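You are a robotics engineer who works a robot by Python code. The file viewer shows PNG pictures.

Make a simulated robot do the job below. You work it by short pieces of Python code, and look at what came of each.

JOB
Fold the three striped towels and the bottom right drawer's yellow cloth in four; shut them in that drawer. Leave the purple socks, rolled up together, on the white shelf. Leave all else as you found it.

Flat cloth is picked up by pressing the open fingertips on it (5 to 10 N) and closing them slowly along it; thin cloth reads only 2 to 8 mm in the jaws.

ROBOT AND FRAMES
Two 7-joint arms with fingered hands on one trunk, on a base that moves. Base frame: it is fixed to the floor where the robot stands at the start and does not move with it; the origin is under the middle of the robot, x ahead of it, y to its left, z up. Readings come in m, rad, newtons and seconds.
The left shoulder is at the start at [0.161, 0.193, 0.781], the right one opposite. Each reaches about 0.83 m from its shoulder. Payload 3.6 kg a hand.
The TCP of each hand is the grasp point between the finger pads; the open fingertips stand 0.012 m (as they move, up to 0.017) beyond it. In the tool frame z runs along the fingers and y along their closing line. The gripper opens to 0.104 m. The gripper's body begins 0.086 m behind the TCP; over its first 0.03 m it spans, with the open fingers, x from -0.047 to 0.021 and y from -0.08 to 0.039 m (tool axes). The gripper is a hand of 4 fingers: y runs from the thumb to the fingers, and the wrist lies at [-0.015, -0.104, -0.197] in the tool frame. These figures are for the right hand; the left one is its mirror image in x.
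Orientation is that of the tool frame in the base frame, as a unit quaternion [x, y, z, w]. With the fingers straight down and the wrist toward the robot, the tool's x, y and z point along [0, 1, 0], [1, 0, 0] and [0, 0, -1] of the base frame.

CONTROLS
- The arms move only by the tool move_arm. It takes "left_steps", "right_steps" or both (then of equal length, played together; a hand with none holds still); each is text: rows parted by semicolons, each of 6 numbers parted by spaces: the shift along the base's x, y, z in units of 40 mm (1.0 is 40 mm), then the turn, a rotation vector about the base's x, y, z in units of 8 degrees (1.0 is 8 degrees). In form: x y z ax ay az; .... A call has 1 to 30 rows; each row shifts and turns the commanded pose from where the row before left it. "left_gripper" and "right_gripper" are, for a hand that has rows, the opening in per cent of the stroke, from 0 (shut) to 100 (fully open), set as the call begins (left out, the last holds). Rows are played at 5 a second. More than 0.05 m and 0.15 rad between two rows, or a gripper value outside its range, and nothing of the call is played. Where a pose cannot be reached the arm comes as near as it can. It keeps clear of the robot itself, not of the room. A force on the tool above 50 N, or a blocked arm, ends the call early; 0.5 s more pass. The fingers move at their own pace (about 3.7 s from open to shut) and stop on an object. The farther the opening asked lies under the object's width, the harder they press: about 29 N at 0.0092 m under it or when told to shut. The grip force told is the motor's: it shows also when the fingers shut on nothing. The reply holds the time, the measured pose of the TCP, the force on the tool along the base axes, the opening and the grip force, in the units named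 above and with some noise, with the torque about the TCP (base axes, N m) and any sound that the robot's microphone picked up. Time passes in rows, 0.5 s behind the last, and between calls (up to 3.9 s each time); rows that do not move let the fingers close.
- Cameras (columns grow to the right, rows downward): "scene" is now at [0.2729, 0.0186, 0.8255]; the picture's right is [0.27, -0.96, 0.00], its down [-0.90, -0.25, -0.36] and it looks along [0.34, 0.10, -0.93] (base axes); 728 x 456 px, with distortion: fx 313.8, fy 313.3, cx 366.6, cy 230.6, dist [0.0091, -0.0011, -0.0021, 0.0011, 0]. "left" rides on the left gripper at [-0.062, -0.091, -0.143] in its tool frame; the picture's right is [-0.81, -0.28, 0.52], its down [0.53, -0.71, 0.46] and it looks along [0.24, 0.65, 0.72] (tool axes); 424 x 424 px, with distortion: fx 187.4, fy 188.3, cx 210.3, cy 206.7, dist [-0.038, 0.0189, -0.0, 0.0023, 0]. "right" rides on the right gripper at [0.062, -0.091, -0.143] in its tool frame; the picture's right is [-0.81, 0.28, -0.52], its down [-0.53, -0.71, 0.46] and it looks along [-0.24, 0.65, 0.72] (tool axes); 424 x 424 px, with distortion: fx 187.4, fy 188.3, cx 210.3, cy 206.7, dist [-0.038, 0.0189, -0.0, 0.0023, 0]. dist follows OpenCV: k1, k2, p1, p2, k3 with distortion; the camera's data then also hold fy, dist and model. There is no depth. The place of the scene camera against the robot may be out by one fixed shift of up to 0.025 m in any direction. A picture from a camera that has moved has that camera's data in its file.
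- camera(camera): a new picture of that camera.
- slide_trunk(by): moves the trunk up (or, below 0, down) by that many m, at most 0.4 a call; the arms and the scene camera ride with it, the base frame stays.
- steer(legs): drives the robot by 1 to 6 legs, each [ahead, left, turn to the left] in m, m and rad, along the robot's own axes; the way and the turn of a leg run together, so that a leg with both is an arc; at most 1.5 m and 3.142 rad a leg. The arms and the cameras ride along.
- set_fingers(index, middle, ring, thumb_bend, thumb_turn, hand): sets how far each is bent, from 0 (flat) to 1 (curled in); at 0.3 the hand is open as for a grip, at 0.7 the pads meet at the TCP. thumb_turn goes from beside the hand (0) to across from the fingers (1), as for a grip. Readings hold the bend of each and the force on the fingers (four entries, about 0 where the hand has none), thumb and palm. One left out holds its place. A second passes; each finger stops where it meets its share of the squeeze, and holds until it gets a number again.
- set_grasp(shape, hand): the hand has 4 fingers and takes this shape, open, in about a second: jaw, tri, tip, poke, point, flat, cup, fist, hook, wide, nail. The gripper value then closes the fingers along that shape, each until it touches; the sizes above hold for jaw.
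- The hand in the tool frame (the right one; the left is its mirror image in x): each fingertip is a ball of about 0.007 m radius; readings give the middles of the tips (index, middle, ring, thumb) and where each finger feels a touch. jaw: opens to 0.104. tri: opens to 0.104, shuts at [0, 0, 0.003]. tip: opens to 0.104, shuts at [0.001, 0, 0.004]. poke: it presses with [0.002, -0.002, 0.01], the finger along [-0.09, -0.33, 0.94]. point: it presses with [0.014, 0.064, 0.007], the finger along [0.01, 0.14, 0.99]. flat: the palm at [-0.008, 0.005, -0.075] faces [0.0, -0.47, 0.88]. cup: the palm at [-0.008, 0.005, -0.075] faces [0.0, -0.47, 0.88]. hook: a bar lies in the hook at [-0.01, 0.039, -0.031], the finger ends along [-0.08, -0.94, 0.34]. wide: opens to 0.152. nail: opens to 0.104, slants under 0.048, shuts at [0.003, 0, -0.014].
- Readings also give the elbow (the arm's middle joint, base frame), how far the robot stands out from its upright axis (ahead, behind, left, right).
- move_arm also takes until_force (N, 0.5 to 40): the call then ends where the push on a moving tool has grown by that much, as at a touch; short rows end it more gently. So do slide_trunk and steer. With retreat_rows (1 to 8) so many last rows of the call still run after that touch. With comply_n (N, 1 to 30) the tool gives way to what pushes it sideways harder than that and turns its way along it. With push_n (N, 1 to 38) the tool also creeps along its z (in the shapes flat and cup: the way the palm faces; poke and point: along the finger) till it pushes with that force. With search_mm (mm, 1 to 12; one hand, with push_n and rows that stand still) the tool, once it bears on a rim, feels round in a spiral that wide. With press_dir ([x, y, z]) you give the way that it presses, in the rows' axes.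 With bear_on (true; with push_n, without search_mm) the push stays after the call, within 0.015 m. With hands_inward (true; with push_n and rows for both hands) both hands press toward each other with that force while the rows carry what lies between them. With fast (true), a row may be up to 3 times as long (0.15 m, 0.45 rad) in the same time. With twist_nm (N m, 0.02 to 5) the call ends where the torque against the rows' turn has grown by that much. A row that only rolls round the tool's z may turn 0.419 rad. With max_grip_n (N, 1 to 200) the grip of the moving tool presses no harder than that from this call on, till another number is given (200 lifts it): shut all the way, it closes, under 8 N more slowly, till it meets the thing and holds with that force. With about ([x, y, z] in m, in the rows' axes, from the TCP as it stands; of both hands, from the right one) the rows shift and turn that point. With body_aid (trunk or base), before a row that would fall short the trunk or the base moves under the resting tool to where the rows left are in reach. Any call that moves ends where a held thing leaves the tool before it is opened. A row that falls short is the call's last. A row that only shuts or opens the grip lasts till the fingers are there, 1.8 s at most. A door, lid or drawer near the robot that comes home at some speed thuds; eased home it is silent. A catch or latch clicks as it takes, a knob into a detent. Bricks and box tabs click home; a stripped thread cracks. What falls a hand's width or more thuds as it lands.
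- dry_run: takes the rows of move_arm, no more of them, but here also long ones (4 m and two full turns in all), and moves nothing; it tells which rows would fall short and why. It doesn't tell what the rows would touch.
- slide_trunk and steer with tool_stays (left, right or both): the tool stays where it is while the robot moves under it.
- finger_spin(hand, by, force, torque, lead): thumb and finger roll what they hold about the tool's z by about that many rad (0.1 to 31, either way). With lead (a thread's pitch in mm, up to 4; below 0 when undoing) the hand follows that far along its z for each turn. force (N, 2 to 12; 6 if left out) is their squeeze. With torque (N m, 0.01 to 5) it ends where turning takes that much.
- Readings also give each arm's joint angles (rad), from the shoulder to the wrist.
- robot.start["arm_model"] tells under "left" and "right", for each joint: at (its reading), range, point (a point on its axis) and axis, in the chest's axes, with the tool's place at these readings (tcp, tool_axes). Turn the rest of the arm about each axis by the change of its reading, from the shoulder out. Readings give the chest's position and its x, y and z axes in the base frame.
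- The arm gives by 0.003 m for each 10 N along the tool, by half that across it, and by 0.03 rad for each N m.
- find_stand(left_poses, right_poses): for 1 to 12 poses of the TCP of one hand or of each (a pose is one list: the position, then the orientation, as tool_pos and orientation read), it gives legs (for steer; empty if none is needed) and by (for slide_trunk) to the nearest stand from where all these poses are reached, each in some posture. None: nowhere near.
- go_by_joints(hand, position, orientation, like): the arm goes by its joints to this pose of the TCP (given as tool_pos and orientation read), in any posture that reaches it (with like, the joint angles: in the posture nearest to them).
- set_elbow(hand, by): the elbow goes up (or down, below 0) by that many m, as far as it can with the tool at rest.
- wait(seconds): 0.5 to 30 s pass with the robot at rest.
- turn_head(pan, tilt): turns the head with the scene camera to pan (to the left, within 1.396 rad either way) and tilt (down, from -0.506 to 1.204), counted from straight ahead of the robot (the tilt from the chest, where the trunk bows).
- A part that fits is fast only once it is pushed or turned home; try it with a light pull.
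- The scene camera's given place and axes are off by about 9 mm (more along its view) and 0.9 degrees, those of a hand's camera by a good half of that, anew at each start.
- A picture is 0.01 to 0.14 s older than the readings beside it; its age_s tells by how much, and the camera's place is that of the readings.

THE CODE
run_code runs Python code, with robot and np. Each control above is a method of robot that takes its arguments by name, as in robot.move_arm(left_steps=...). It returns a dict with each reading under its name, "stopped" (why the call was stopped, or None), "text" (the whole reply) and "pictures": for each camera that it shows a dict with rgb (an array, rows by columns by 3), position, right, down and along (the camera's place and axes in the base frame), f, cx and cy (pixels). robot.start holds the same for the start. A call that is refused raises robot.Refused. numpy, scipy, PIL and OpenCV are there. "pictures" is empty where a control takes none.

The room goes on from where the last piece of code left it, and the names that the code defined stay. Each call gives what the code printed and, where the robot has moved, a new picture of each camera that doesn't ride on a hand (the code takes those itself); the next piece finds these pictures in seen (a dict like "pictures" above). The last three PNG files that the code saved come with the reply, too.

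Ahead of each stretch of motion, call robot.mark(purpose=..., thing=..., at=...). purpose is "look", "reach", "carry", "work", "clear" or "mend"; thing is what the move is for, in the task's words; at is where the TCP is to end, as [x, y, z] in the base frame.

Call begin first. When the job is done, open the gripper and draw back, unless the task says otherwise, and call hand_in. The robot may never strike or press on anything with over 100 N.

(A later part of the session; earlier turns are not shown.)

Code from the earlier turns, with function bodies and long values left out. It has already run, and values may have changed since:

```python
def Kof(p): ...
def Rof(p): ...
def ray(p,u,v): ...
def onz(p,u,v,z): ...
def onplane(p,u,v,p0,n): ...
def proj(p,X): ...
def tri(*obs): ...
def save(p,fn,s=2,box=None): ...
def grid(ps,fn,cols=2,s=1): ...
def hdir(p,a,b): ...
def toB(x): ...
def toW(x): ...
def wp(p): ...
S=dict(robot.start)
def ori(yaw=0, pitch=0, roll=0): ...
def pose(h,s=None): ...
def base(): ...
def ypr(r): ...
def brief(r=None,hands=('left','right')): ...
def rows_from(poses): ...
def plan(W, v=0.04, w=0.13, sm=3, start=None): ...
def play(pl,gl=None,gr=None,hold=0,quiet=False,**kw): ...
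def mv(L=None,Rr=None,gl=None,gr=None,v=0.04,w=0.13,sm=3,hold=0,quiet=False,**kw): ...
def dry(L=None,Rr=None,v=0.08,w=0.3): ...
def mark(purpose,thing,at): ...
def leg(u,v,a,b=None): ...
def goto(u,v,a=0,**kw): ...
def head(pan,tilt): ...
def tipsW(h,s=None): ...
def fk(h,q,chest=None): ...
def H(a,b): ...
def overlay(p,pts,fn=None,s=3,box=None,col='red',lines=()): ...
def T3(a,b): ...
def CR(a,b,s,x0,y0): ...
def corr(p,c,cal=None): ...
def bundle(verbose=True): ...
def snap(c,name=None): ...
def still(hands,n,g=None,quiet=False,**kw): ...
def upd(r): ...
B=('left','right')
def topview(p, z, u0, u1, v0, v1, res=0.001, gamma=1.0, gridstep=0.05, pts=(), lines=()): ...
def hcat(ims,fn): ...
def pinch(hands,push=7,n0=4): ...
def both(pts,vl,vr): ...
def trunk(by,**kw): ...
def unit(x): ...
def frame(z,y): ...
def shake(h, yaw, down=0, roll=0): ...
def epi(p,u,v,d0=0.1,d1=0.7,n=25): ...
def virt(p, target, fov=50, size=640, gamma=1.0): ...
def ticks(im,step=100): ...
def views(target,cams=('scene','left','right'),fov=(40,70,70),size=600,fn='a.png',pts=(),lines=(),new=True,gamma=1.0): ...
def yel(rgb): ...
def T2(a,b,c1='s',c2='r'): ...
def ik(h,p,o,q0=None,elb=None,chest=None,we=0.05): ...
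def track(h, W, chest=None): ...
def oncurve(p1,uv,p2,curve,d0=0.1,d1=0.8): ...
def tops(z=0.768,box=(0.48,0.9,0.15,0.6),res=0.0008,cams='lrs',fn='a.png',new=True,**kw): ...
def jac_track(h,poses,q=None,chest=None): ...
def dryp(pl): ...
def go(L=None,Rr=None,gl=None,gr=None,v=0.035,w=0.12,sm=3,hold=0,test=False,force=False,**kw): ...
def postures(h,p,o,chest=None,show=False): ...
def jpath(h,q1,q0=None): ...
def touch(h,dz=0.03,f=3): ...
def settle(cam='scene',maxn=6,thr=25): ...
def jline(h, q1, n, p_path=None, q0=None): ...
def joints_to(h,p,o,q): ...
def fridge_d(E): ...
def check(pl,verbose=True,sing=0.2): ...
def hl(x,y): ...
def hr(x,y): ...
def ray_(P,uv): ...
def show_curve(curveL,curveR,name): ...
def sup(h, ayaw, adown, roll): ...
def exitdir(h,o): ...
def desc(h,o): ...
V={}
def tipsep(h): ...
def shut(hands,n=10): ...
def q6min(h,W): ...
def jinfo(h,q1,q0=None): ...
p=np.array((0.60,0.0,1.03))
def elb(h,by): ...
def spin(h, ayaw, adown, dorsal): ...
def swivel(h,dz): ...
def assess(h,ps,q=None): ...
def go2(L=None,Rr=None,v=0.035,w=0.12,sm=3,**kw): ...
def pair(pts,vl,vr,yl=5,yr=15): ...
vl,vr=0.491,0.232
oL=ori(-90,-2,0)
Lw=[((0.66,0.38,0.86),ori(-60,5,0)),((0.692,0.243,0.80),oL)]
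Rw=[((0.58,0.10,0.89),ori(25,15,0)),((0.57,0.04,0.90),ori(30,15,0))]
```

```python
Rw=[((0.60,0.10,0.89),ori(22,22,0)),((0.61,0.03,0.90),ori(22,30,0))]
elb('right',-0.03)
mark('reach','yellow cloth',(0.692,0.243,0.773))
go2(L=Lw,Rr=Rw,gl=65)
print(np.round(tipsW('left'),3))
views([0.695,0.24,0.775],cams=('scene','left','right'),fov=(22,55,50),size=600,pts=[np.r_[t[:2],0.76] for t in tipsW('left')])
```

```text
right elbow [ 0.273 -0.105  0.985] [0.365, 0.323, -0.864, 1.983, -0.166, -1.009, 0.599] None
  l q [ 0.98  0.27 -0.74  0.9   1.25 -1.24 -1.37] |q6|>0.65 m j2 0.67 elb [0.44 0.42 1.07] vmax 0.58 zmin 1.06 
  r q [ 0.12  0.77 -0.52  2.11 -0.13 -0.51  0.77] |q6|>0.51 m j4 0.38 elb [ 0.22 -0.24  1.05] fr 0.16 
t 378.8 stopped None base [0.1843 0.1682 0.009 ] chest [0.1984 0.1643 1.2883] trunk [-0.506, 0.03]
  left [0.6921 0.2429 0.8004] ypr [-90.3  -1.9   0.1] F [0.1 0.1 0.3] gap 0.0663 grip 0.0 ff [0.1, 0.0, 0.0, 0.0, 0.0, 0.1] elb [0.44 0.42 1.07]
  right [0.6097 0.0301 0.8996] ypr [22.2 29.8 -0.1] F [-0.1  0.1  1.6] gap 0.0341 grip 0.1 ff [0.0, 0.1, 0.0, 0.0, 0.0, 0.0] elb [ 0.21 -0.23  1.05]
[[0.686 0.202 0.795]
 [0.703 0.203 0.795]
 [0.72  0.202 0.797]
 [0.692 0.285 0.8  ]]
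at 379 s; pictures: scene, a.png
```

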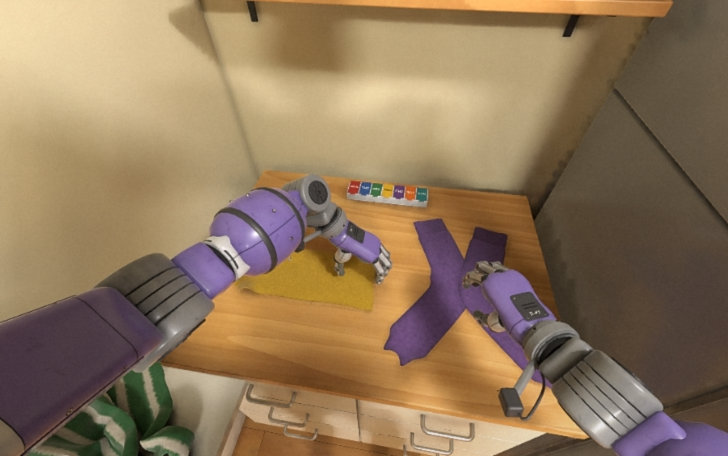

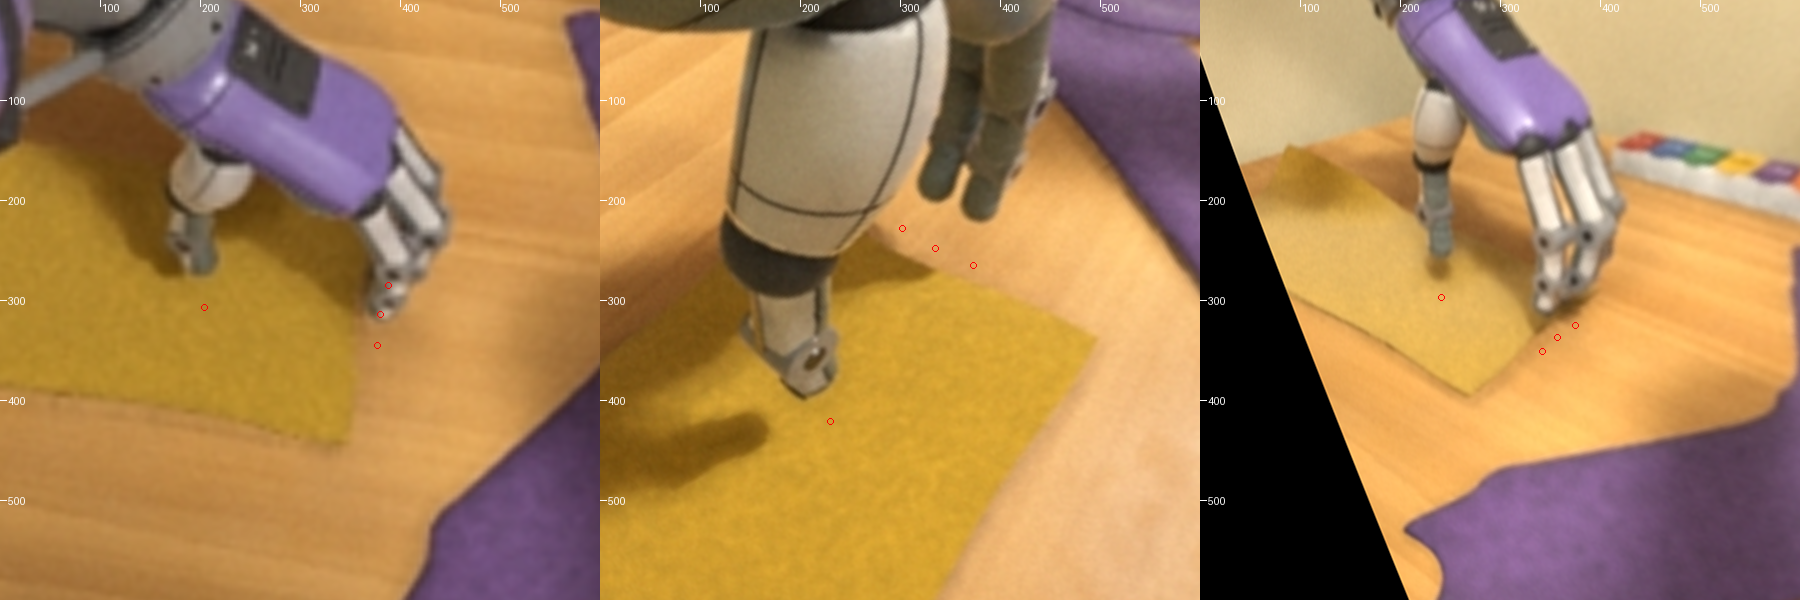

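```python
def scoop(hands,anchor,push=6,n0=3):
    # anchor: {hand:'thumb' or 'fingers'} stays in place while the other side sweeps in
    still(hands,n0,push_n=push,quiet=True); brief(hands=hands)
    gap=max(S[h+'_finger_gap'] for h in hands); n=int(round(gap/0.0056)); pl={}
    for h in hands:
        p,o=pose(h); y=o.as_matrix()[:,1].copy(); y[2]=0; y=unit(y)*(-1 if anchor[h]=='thumb' else 1)*S[h+'_finger_gap']/2
        pl[h]=[(p+y*i/n,o) for i in range(n+1)]
    r=play(pl,gl=0 if 'left' in hands else None,gr=0 if 'right' in hands else None,hold=4,quiet=True,push_n=push,max_grip_n=200)
    if r['stopped']: print('stopped',r['stopped']); still(hands,6,g=0,push_n=push,quiet=True)
    brief(hands=hands)
    for h in hands: print('  tipsep',h,tipsep(h)); print(np.round(tipsW(h),3).tolist())
touch(['left'],0.035,2)
mark('work','yellow cloth',(0.692,0.277,0.773))
scoop(['left'],{'left':'thumb'})
views([0.695,0.27,0.78],cams=('scene','left','right'),fov=(22,60,45),size=600)
```

```text
t 381.9 stopped None base [0.1843 0.1683 0.009 ] chest [0.1978 0.1644 1.2883] trunk [-0.505, 0.031]
  left [0.6926 0.2432 0.7727] ypr [-90.3  -1.4   0.1] F [-1.   0.4  6.2] gap 0.0673 grip 0.2 ff [4.0, 2.4, 0.0, 0.0, 0.0, 0.1] elb [0.44 0.4  1.07]
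t 385.6 stopped None base [0.1843 0.1683 0.009 ] chest [0.1979 0.1645 1.2883] trunk [-0.505, 0.031]
  left [0.6932 0.2775 0.7734] ypr [-90.1  -2.    0.3] F [-0.3  0.   5.6] gap 0.0042 grip 28.9 ff [0.1, 0.0, 0.0, 0.0, 0.0, 0.0] elb [0.44 0.42 1.07]
  tipsep left [0.0194 0.019  0.0141]
[[0.686, 0.269, 0.77], [0.704, 0.27, 0.77], [0.72, 0.274, 0.774], [0.693, 0.289, 0.77]]
at 386 s; pictures: scene, a.png
```

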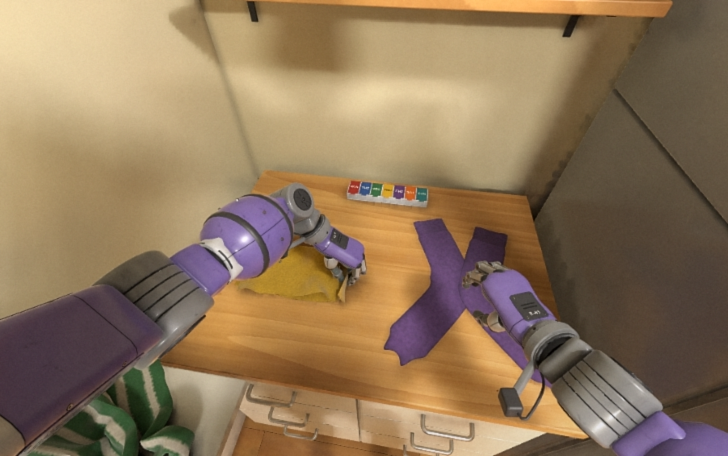

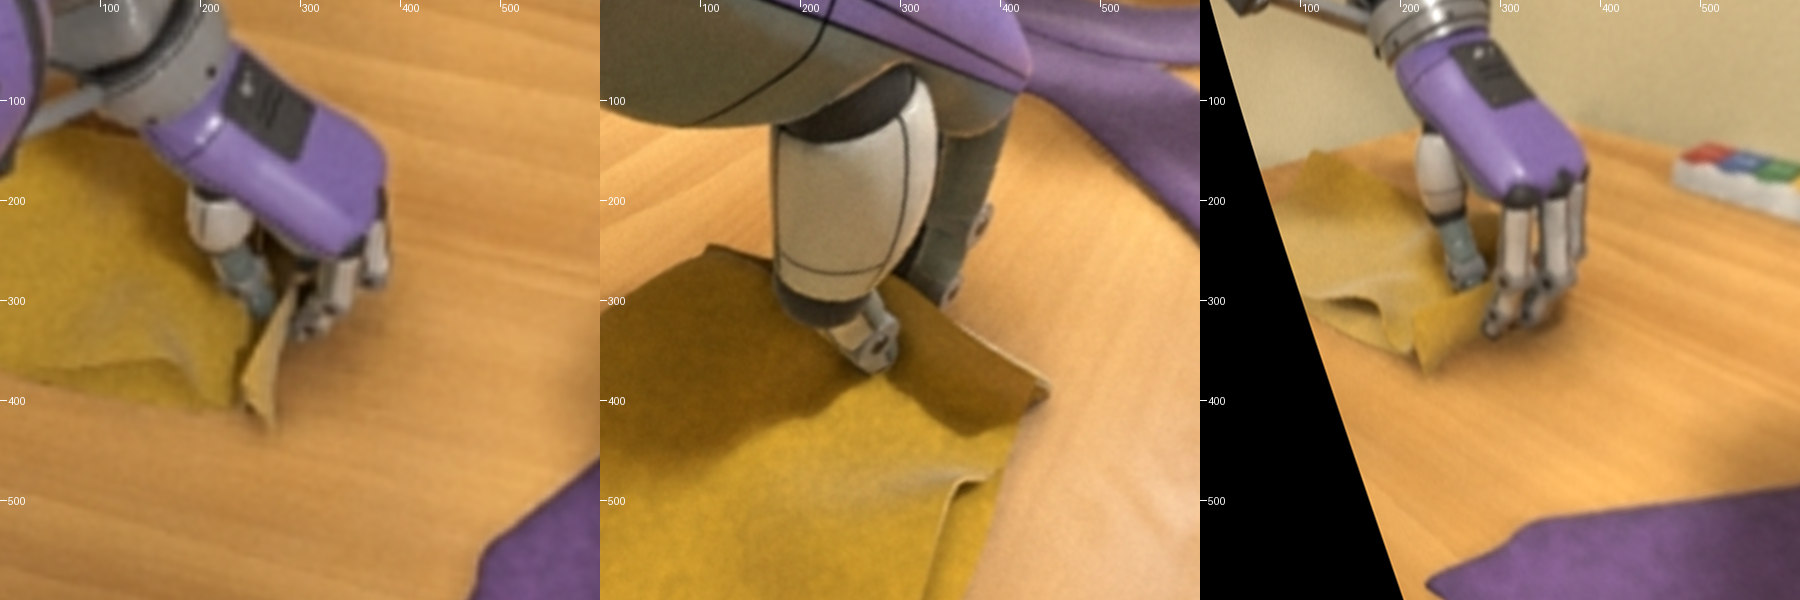

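```python
mark('work','yellow cloth',(0.693,0.455,0.79))
go2(L=[((0.693,0.285,0.81),oL),((0.693,0.36,0.845),ori(-90,5))],v=0.012)
print(tipsep('left'))
views([0.695,0.36,0.80],cams=('scene','left','right'),fov=(28,70,45),size=600)
```

```text
l q [ 0.97  0.47 -0.56  0.9   1.44 -1.43 -1.58] |q6|>1.23 m j6 0.58 elb [0.42 0.49 1.09] vmax 0.49 zmin 1.07 
t 390.4 stopped None base [0.1843 0.1682 0.009 ] chest [0.1984 0.1643 1.2883] trunk [-0.505, 0.031]
  left [0.6922 0.3587 0.8423] ypr [-90.1   4.9  -0.4] F [-0.3 -0.1  0. ] gap 0.001 grip 28.2 ff [0.1, 0.0, 0.0, 0.0, 0.0, 0.0] elb [0.43 0.48 1.09]
[0.0173 0.0168 0.0104]
at 391 s; pictures: scene, a.png
```

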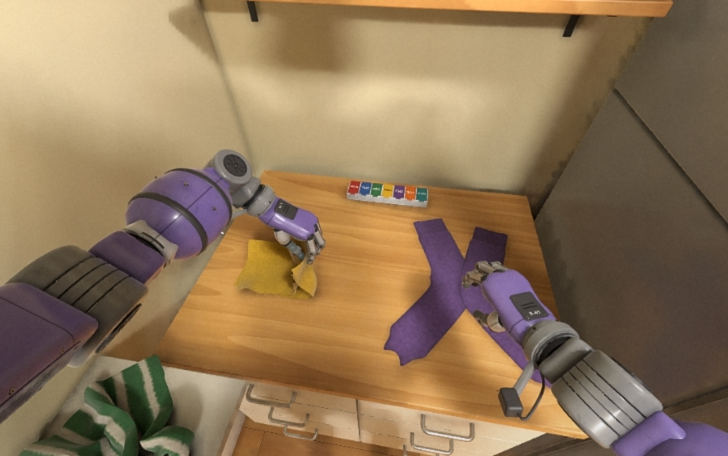

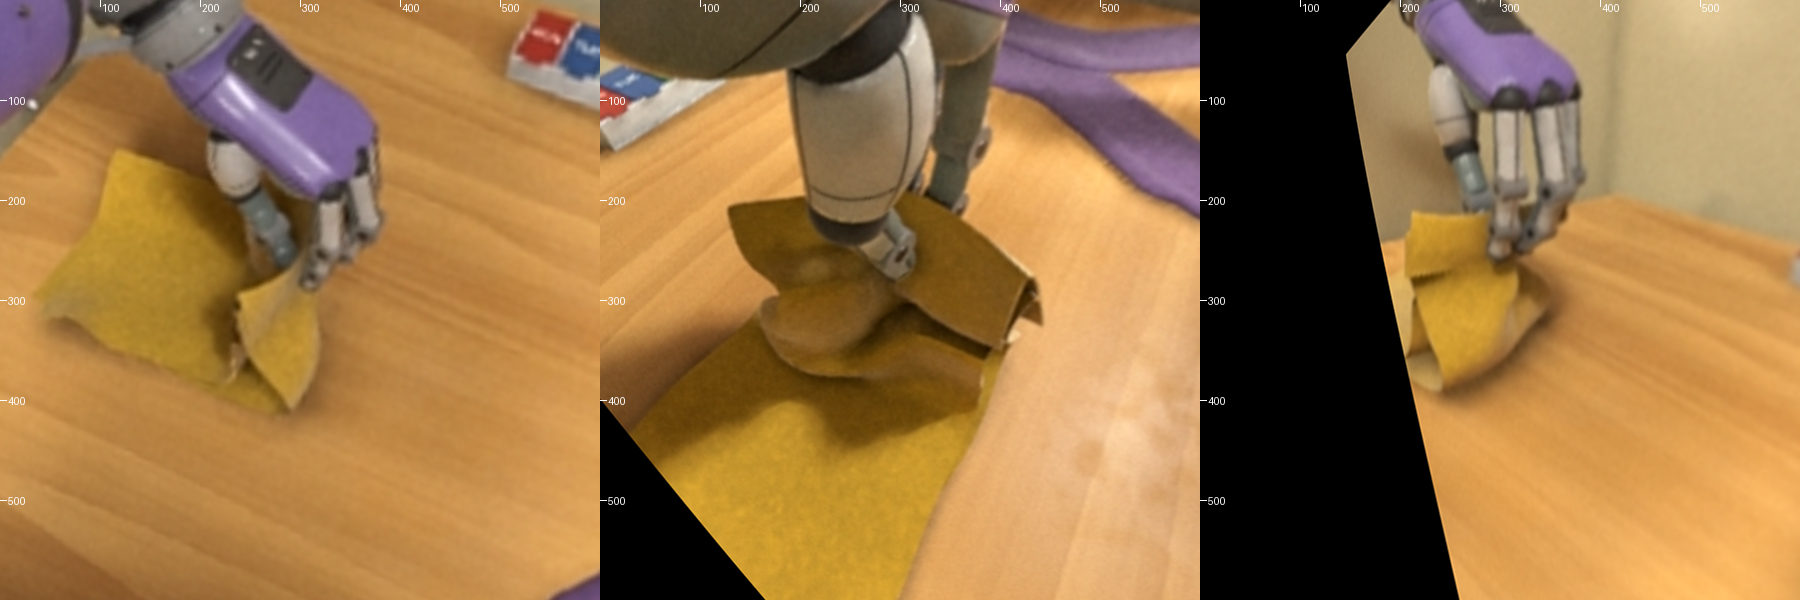

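```python
go2(L=[((0.693,0.425,0.828),ori(-90,8)),((0.693,0.458,0.795),ori(-88,8))],v=0.012)
print(tipsep('left'))
views([0.695,0.44,0.78],cams=('scene','left','right'),fov=(26,70,35),size=600)
tops(0.768,box=(0.58,0.82,0.30,0.58),res=0.0005,cams='s',fn='b.png')
```

```text
l q [ 1.13  0.43 -0.37  0.26  1.34 -1.45 -2.09] |q6|>1.44 m j4 0.22 elb [0.46 0.48 1.12] vmax 0.49 zmin 1.09 ['REACH']
DRY: left hand would fall short: row 9, 10, 11 (row 9: the arm is stretched; short by 0.01 m and 0.0 rad; the last pose is in reach with the trunk moved by -0.1 m; with body_aid the robot looks for a place from which the rows are in reach)
Traceback (most recent call last):
  File "code139", line 2, in <module>
    go2(L=[((0.693,0.425,0.828),ori(-90,8)),((0.693,0.458,0.795),ori(-88,8))],v=0.012)
    ~~~^^^^^^^^^^^^^^^^^^^^^^^^^^^^^^^^^^^^^^^^^^^^^^^^^^^^^^^^^^^^^^^^^^^^^^^^^^^^^^^
  File "code127", line 28, in go2
    return go(L=L,Rr=Rr,v=v,w=w,sm=sm,**kw)
  File "code64", line 44, in go
    if not (a and b) and not force: raise RuntimeError('not played')
                                    ^^^^^^^^^^^^^^^^^^^^^^^^^^^^^^^^
RuntimeError: not played
at 391 s; pictures: scene
```

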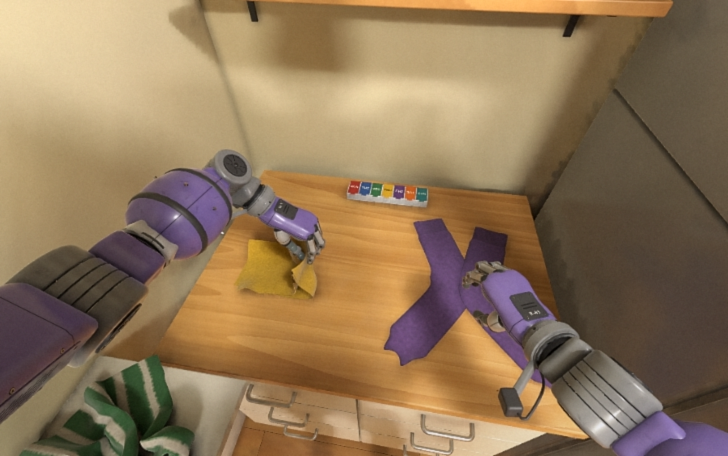

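```python
trunk(-0.07,tool_stays='both')
go2(L=[((0.693,0.425,0.828),ori(-90,6)),((0.693,0.458,0.795),ori(-88,6))],v=0.012)
print(tipsep('left'))
views([0.695,0.44,0.78],cams=('scene','left','right'),fov=(26,70,35),size=600)
tops(0.768,box=(0.58,0.82,0.30,0.58),res=0.0005,cams='s',fn='b.png')
```

```text
t 392.3 stopped None base [0.1843 0.1682 0.009 ] chest [0.233  0.1645 1.2122] trunk [-0.435, 0.101]
  left [0.6922 0.3589 0.8432] ypr [-90.1   4.9  -0.3] F [-0.3 -0.3 -0.6] gap 0.001 grip 28.9 ff [0.0, 0.0, 0.0, 0.1, 0.0, 0.0] elb [0.42 0.53 1.01]
  right [0.6097 0.0305 0.9005] ypr [22.1 29.8 -0.2] F [-0.2 -0.2  2.1] gap 0.0341 grip 0.0 ff [0.0, 0.0, 0.1, 0.0, 0.0, 0.1] elb [ 0.24 -0.26  1.  ]
[0.57, 0.26, 0.44, 0.5] [0.8974, 0.1276, -0.4224]
  l q [ 1.07  0.68 -0.43  1.01  1.54 -1.55 -1.63] |q6|>1.53 m j6 0.44 elb [0.42 0.54 1.02] vmax 0.55 zmin 1.01 
t 395.3 stopped None base [0.1843 0.1682 0.009 ] chest [0.2328 0.1644 1.2122] trunk [-0.435, 0.101]
  left [0.6926 0.4586 0.794 ] ypr [-88.1   6.    0.2] F [-0.8 -0.1 -0.2] gap 0.001 grip 29.1 ff [0.1, 0.0, 0.0, 0.1, 0.1, 0.1] elb [0.42 0.54 1.02]
[0.0173 0.0168 0.0104]
at 395 s; pictures: scene, a.png, b.png
```

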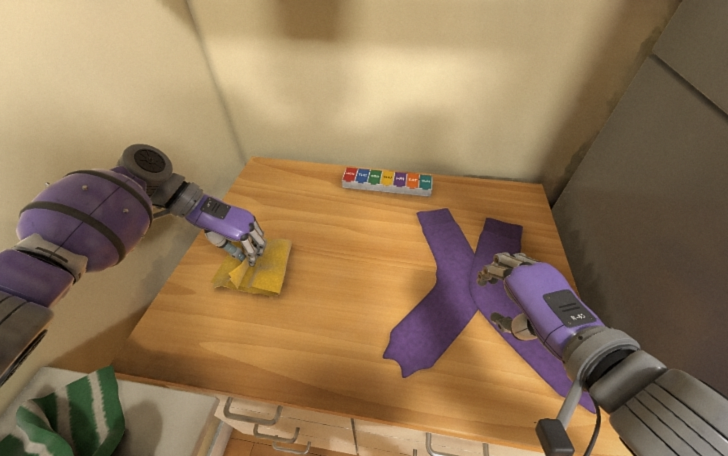

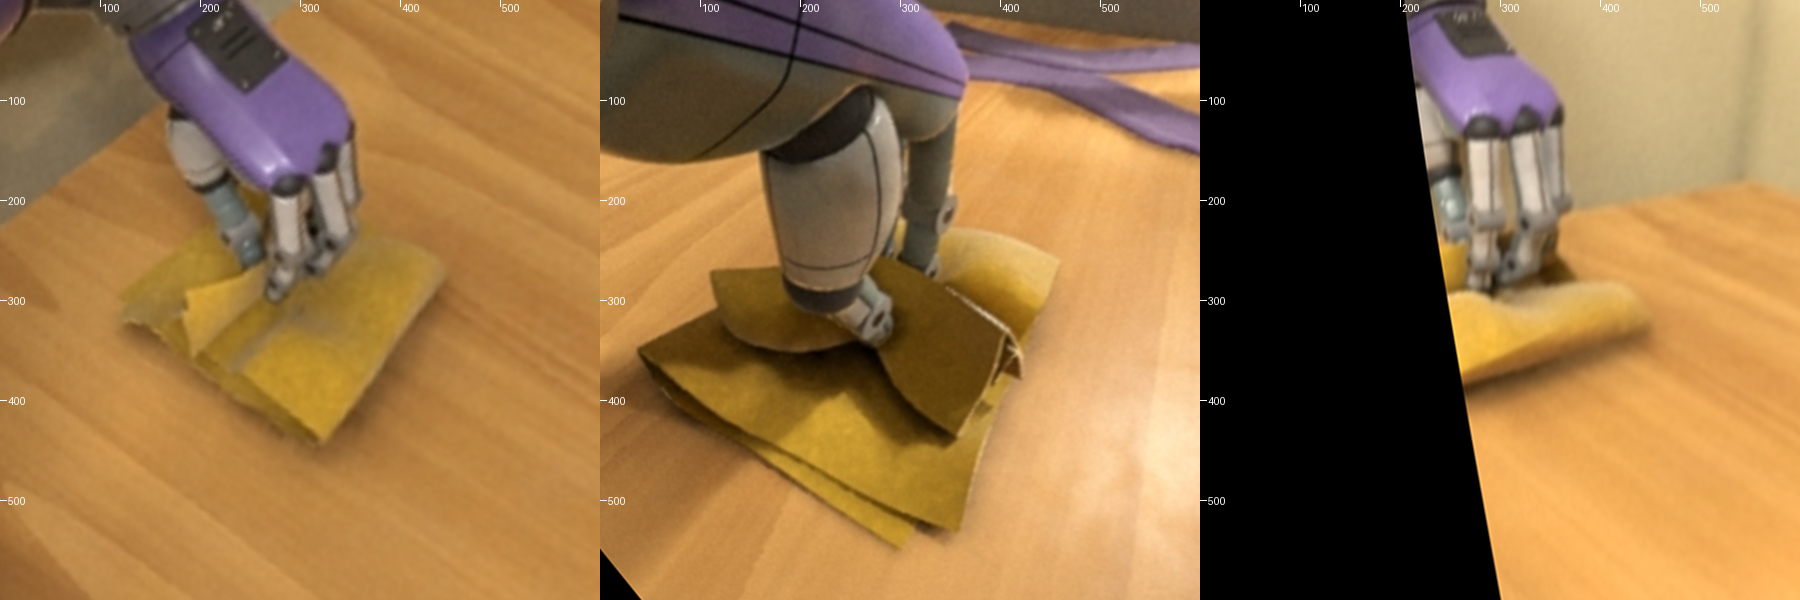

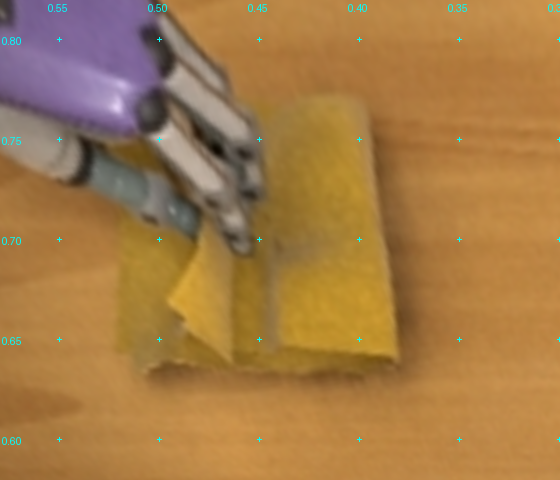

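```python
mark('clear','yellow cloth',(0.69,0.53,0.85))
go2(L=[((0.693,0.472,0.795),ori(-86,2))],gl=40,v=0.003,sm=1,hold=3)
views([0.695,0.46,0.78],cams=('scene','left'),fov=(26,70),size=600)
```

```text
l q [ 1.06  0.7  -0.43  1.05  1.49 -1.53 -1.57] |q6|>1.53 m j6 0.46 elb [0.41 0.55 1.02] vmax 0.55 zmin 1.02 
t 397.1 stopped None base [0.1843 0.1682 0.009 ] chest [0.2328 0.1644 1.2122] trunk [-0.435, 0.101]
  left [0.6928 0.4721 0.7948] ypr [-86.    2.   -0.3] F [-0.4 -0.   0. ] gap 0.0432 grip 0.1 ff [0.0, 0.0, 0.0, 0.1, 0.0, 0.0] elb [0.41 0.55 1.02]
at 397 s; pictures: scene, a.png
```

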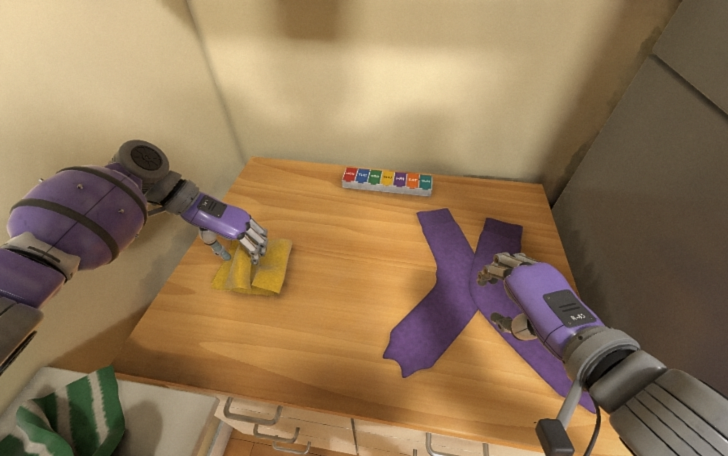

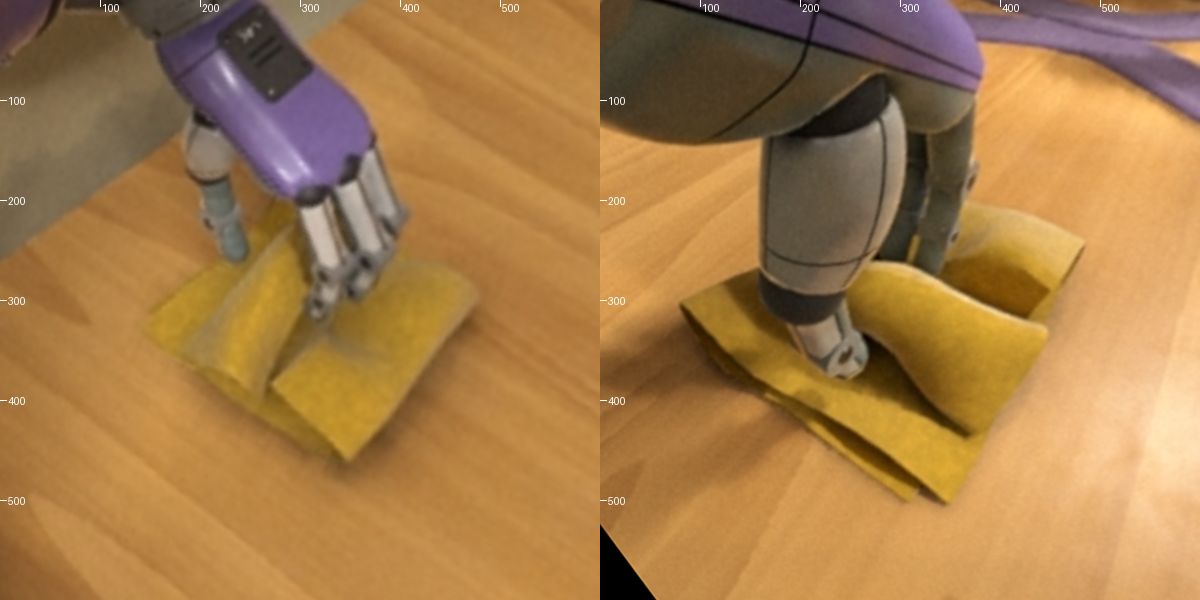

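```python
go2(L=[((0.693,0.505,0.797),ori(-82,-8)),((0.693,0.548,0.803),ori(-75,-16)),((0.68,0.53,0.87),ori(-65,-10))],v=[0.008,0.01,0.03])
views([0.695,0.46,0.77],cams=('scene','left'),fov=(26,60),size=600)
tops(0.770,box=(0.58,0.82,0.32,0.60),res=0.0005,cams='sl',fn='b.png')
```

```text
left elbow [0.419 0.517 0.994] [1.007, 0.545, -0.106, 1.047, 1.199, -1.7, -1.616] None
  l q [ 0.93  0.68 -0.01  1.41  1.09 -1.75 -1.12] |q6|>1.66 m j6 0.26 elb [0.39 0.55 1.  ] vmax 0.55 zmin 0.99 
t 401.3 stopped None base [0.1843 0.1682 0.009 ] chest [0.2327 0.1645 1.213 ] trunk [-0.435, 0.101]
  left [0.6804 0.5302 0.8695] ypr [-65.2 -10.2   0.2] F [ 0.2  0.6 -0.2] gap 0.0432 grip 0.1 ff [0.0, 0.1, 0.1, 0.0, 0.0, 0.0] elb [0.39 0.55 1.  ]
at 401 s; pictures: scene, a.png, b.png
```

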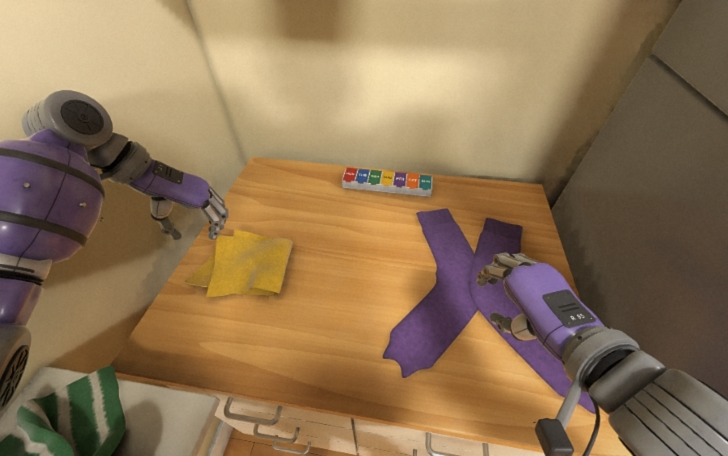

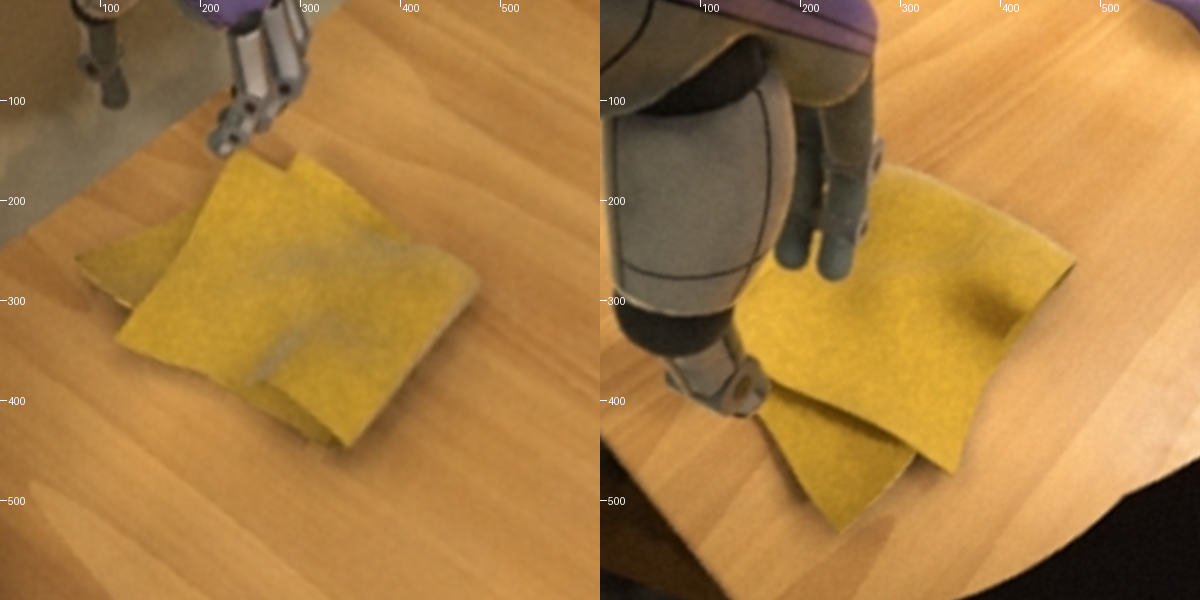

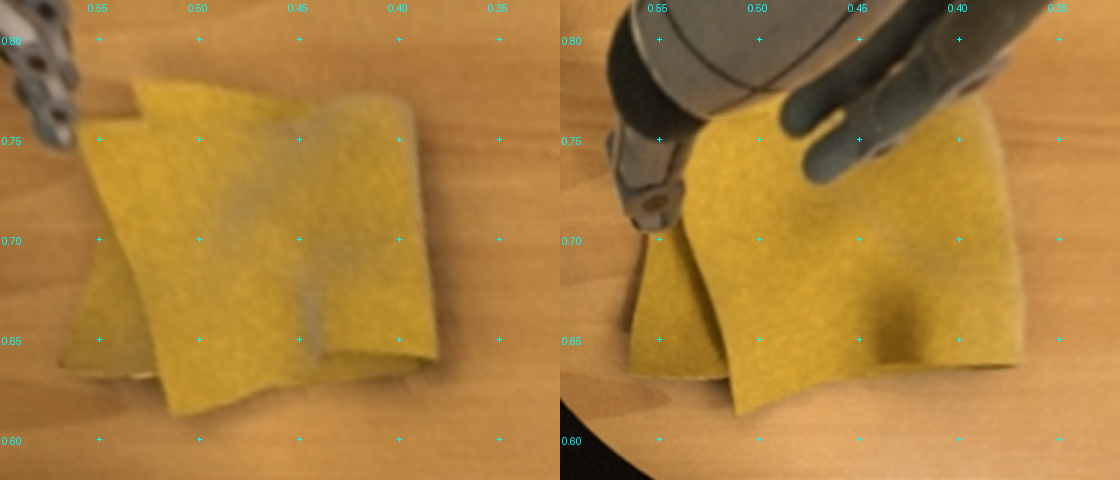

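```python
for n_,a,b in [('near fold',(347,447),(352,474)),('far fold',(480,283),(476,263)),('L4',(116,342),(355,474)),('L3',(77,259),(240,531))]:
    pass
print('fold near',tri((V['s'],347,447),(V['l'],476,263)))
print('L4',tri((V['s'],116,342),(V['l'],355,474)))
print('L3',tri((V['s'],77,259),(V['l'],240,531)))
print(np.round(onz(V['s'],480,283,0.78),3),np.round(onz(V['s'],415,365,0.775),3))
oR=ori(88,2,0)
Lw=[((0.66,0.53,0.92),ori(-40,0,0)),((0.62,0.52,0.95),ori(-25,10,0))]
Rw=[((0.65,0.22,0.88),ori(55,15,0)),((0.705,0.40,0.82),oR)]
go2(L=Lw,Rr=Rw,test=True)
```

```text
fold near (array([0.6355, 0.3785, 0.7786]), [0.0004, 0.0004])
L4 (array([0.6115, 0.5115, 0.7708]), [0.0002, 0.0002])
L3 (array([0.6331, 0.5647, 0.7765]), [0.0007, 0.0007])
[0.759 0.391 0.78 ] [0.698 0.386 0.775]
would lower right -0.068
  l q [ 0.49  0.52  0.57  2.09  1.04 -1.64 -0.46] |q6|>1.64 m j6 0.26 elb [0.29 0.52 0.94] vmax 0.55 zmin 0.94 
  r q [ 1.49 -0.32 -1.16  0.55  1.37 -0.95 -0.92] |q6|>0.75 m j2 0.08 elb [0.51 0.1  1.07] fr 0.05 ['FRIDGE']
test False True
at 401 s; pictures: scene
```

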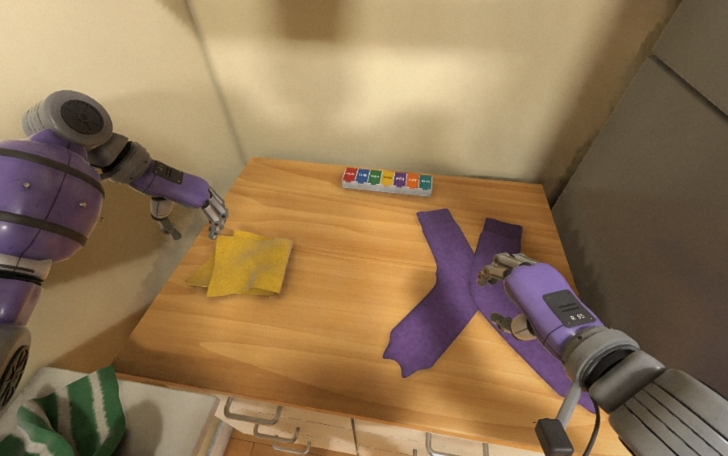

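```python
def tip_off(h,i,o):
    return o.apply(np.array(S[h+'_fingertips'][i]))
o=ori(-10,24,0); off=tip_off('left',3,o); T0=np.array((0.650,0.549,0.7665))-off
print(np.round(T0,3))
mark('work','yellow cloth',T0)
go2(L=[((0.67,0.54,0.85),ori(-25,15,0)),(T0+[0,0,0.02],o)])
touch(['left'],0.028,1.5); p=pose('left')[0]; print(np.round(tipsW('left'),3),S['left_wrist_force'])
go2(L=[(p+[0,-0.026,0.001],None),(p+[0,-0.026,0.02],None),((0.63,0.52,0.93),ori(-15,15,0))],v=[0.005,0.01,0.035],sm=2)
tops(0.770,box=(0.58,0.82,0.32,0.60),res=0.0005,cams='sl',fn='b.png')
```

```text
[0.675 0.545 0.781]
  l q [ 0.38  0.22  0.57  1.72  0.96 -0.99 -0.84] |q6|>0.99 m j6 0.27 elb [0.26 0.44 0.9 ] vmax 0.55 zmin 0.90 ['WALL']
Traceback (most recent call last):
  File "code144", line 7, in <module>
    go2(L=[((0.67,0.54,0.85),ori(-25,15,0)),(T0+[0,0,0.02],o)])
    ~~~^^^^^^^^^^^^^^^^^^^^^^^^^^^^^^^^^^^^^^^^^^^^^^^^^^^^^^^^
  File "code127", line 28, in go2
    return go(L=L,Rr=Rr,v=v,w=w,sm=sm,**kw)
  File "code64", line 44, in go
    if not (a and b) and not force: raise RuntimeError('not played')
                                    ^^^^^^^^^^^^^^^^^^^^^^^^^^^^^^^^
RuntimeError: not played
at 401 s; pictures: scene
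```

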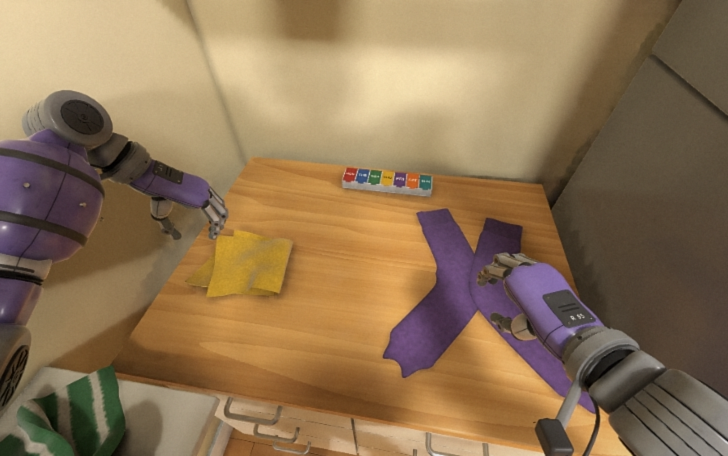

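```python
o=ori(-5,22,0); off=tip_off('left',3,o); T0=np.array((0.650,0.549,0.7665))-off
go2(L=[((0.675,0.515,0.85),ori(-25,8,0)),(T0+[0,0,0.02],o)])
touch(['left'],0.028,1.5); p=pose('left')[0]; print(np.round(tipsW('left'),3),S['left_wrist_force'])
go2(L=[(p+[0,-0.026,0.001],None),(p+[0,-0.026,0.02],None),((0.65,0.53,0.93),ori(-5,22,0))],v=[0.005,0.01,0.035],sm=2)
tops(0.770,box=(0.58,0.82,0.32,0.60),res=0.0005,cams='sl',fn='b.png')
```

```text
l q [ 0.37  0.23  0.52  1.76  0.83 -0.95 -0.68] |q6|>0.95 m j6 0.27 elb [0.25 0.44 0.9 ] vmax 0.55 zmin 0.90 
t 404.2 stopped None base [0.1843 0.1683 0.009 ] chest [0.2329 0.1645 1.2126] trunk [-0.435, 0.101]
  left [0.6753 0.5476 0.8008] ypr [-5.  22.  -0.1] F [ 0.  -0.6  0.4] gap 0.0432 grip 0.0 ff [0.0, 0.1, 0.1, 0.0, 0.1, 0.1] elb [0.25 0.44 0.9 ]
[[0.702 0.539 0.79 ]
 [0.703 0.556 0.79 ]
 [0.704 0.572 0.795]
 [0.65  0.549 0.77 ]] [0.0, 0.0, 1.5]
  l q [ 0.4   0.29  0.59  2.16  0.76 -1.31 -0.36] |q6|>0.90 m j4 0.35 elb [0.26 0.46 0.91] vmax 0.46 zmin 0.90 
t 408.7 stopped None base [0.1843 0.1682 0.009 ] chest [0.2328 0.1644 1.2126] trunk [-0.435, 0.101]
  left [0.6496 0.5299 0.9303] ypr [-5.1 21.9 -0. ] F [ 0.6 -0.2  0. ] gap 0.0416 grip 0.0 ff [0.0, 0.1, 0.0, 0.0, 0.1, 0.0] elb [0.25 0.48 0.92]
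at 409 s; pictures: scene, b.png
```

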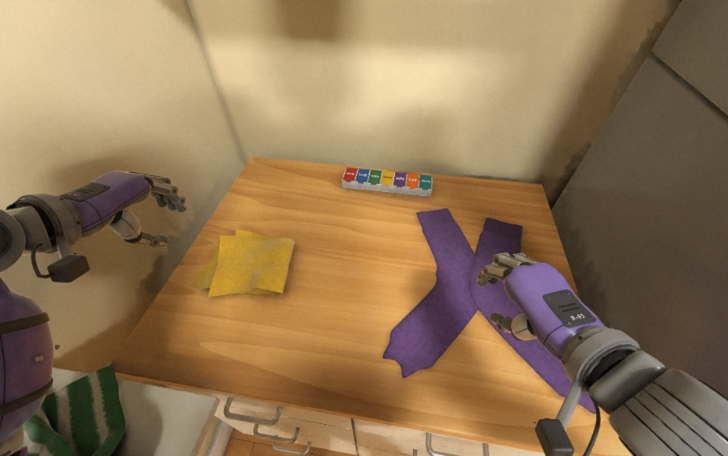

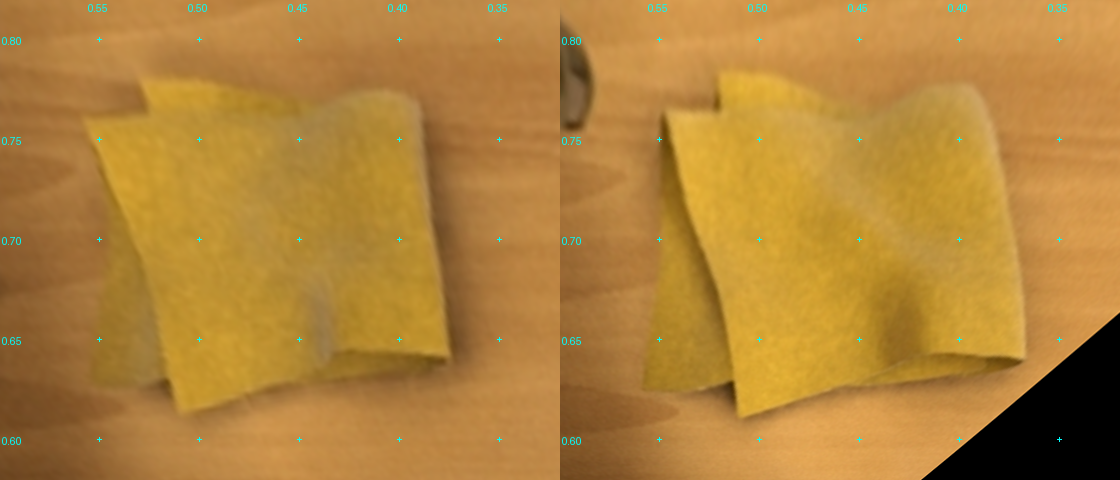

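```python
oR=ori(88,4,0)
Rw=[((0.65,0.22,0.88),ori(55,15,0)),((0.694,0.40,0.81),oR)]
mark('reach','yellow cloth',(0.694,0.40,0.777))
go2(Rr=Rw,gr=55)
print(np.round(tipsW('right'),3))
views([0.695,0.40,0.775],cams=('scene','left','right'),fov=(22,45,55),size=600,pts=[np.r_[t[:2],0.762] for t in tipsW('right')])
```

```text
right elbow [ 0.19  -0.168  0.931] [0.106, 0.475, -0.117, 2.426, 0.337, -0.813, 0.103] None
  r q [ 1.34 -0.32 -0.86  0.67  1.05 -1.03 -0.93] |q6|>0.84 m j2 0.08 elb [0.49 0.09 1.04] fr 0.13 
t 413.1 stopped None base [0.1843 0.1682 0.009 ] chest [0.2327 0.1643 1.2128] trunk [-0.435, 0.101]
  right [0.6939 0.3997 0.8096] ypr [88.   4.2 -0.3] F [ 0.3 -0.2  0.1] gap 0.0554 grip 0.0 ff [0.0, 0.0, 0.0, 0.0, 0.0, 0.0] elb [0.5  0.08 1.05]
[[0.689 0.435 0.808]
 [0.706 0.436 0.809]
 [0.721 0.435 0.812]
 [0.692 0.364 0.803]]
at 413 s; pictures: scene, a.png
```

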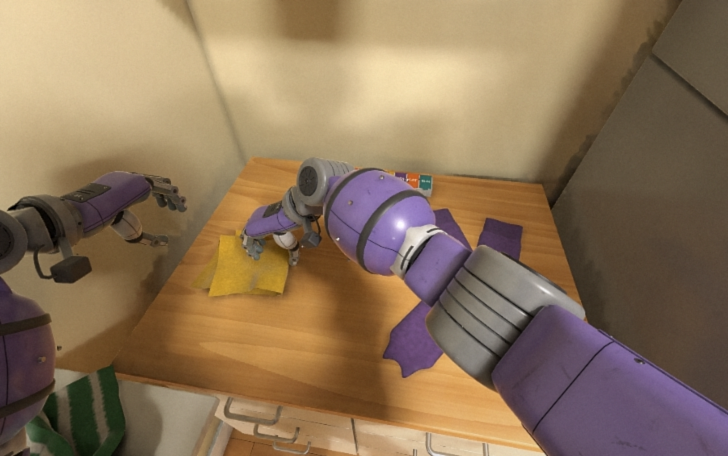

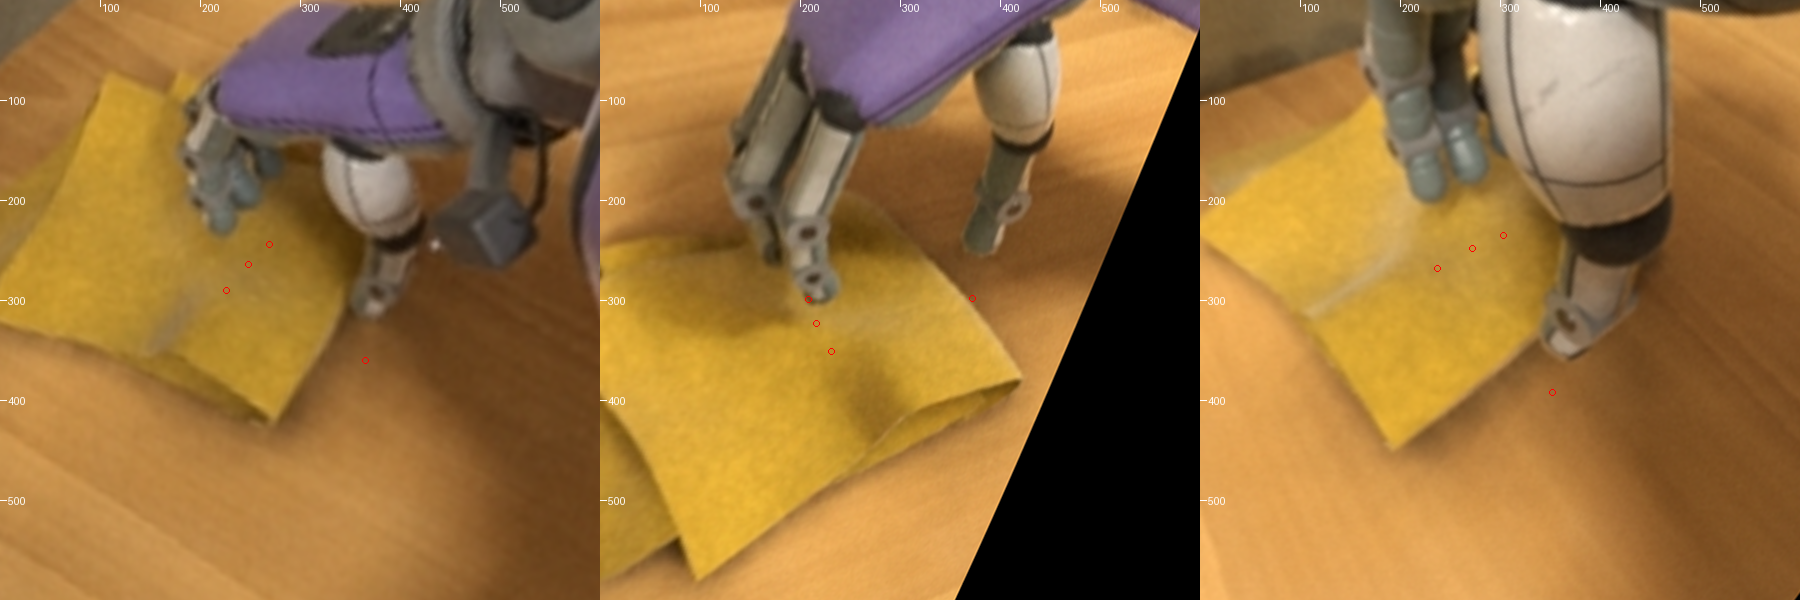

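```python
touch(['right'],0.042,2)
scoop(['right'],{'right':'fingers'},push=5)
views([0.695,0.42,0.78],cams=('scene','left','right'),fov=(22,45,55),size=600)
```

```text
t 416.6 stopped None base [0.1843 0.1682 0.009 ] chest [0.2324 0.1644 1.2132] trunk [-0.436, 0.1]
  right [0.6939 0.3997 0.774 ] ypr [87.9  4.  -0.3] F [-0.2 -0.5  3.7] gap 0.0564 grip 0.1 ff [0.0, 0.0, 0.1, 0.0, 2.7, 0.0] elb [0.5  0.1  1.06]
>> right hand out of reach, approached as far as the arm can: row 3 (row 3: joint 2 at its end (1 is at the shoulder); short by 0.003 m and 0.0 rad)
t 417.8 stopped None base [0.1843 0.1683 0.009 ] chest [0.2324 0.1644 1.2132] trunk [-0.436, 0.1]
  right [0.6942 0.4054 0.7747] ypr [87.9  4.2 -0.3] F [ 0.2 -0.4  3. ] gap 0.033 grip 0.1 ff [0.0, 0.1, 0.0, 0.0, 1.8, 0.0] elb [0.49 0.12 1.07]
  tipsep right [0.05   0.0509 0.0516]
[[0.689, 0.426, 0.773], [0.705, 0.427, 0.773], [0.722, 0.427, 0.777], [0.693, 0.376, 0.77]]
at 419 s; pictures: scene, a.png
```

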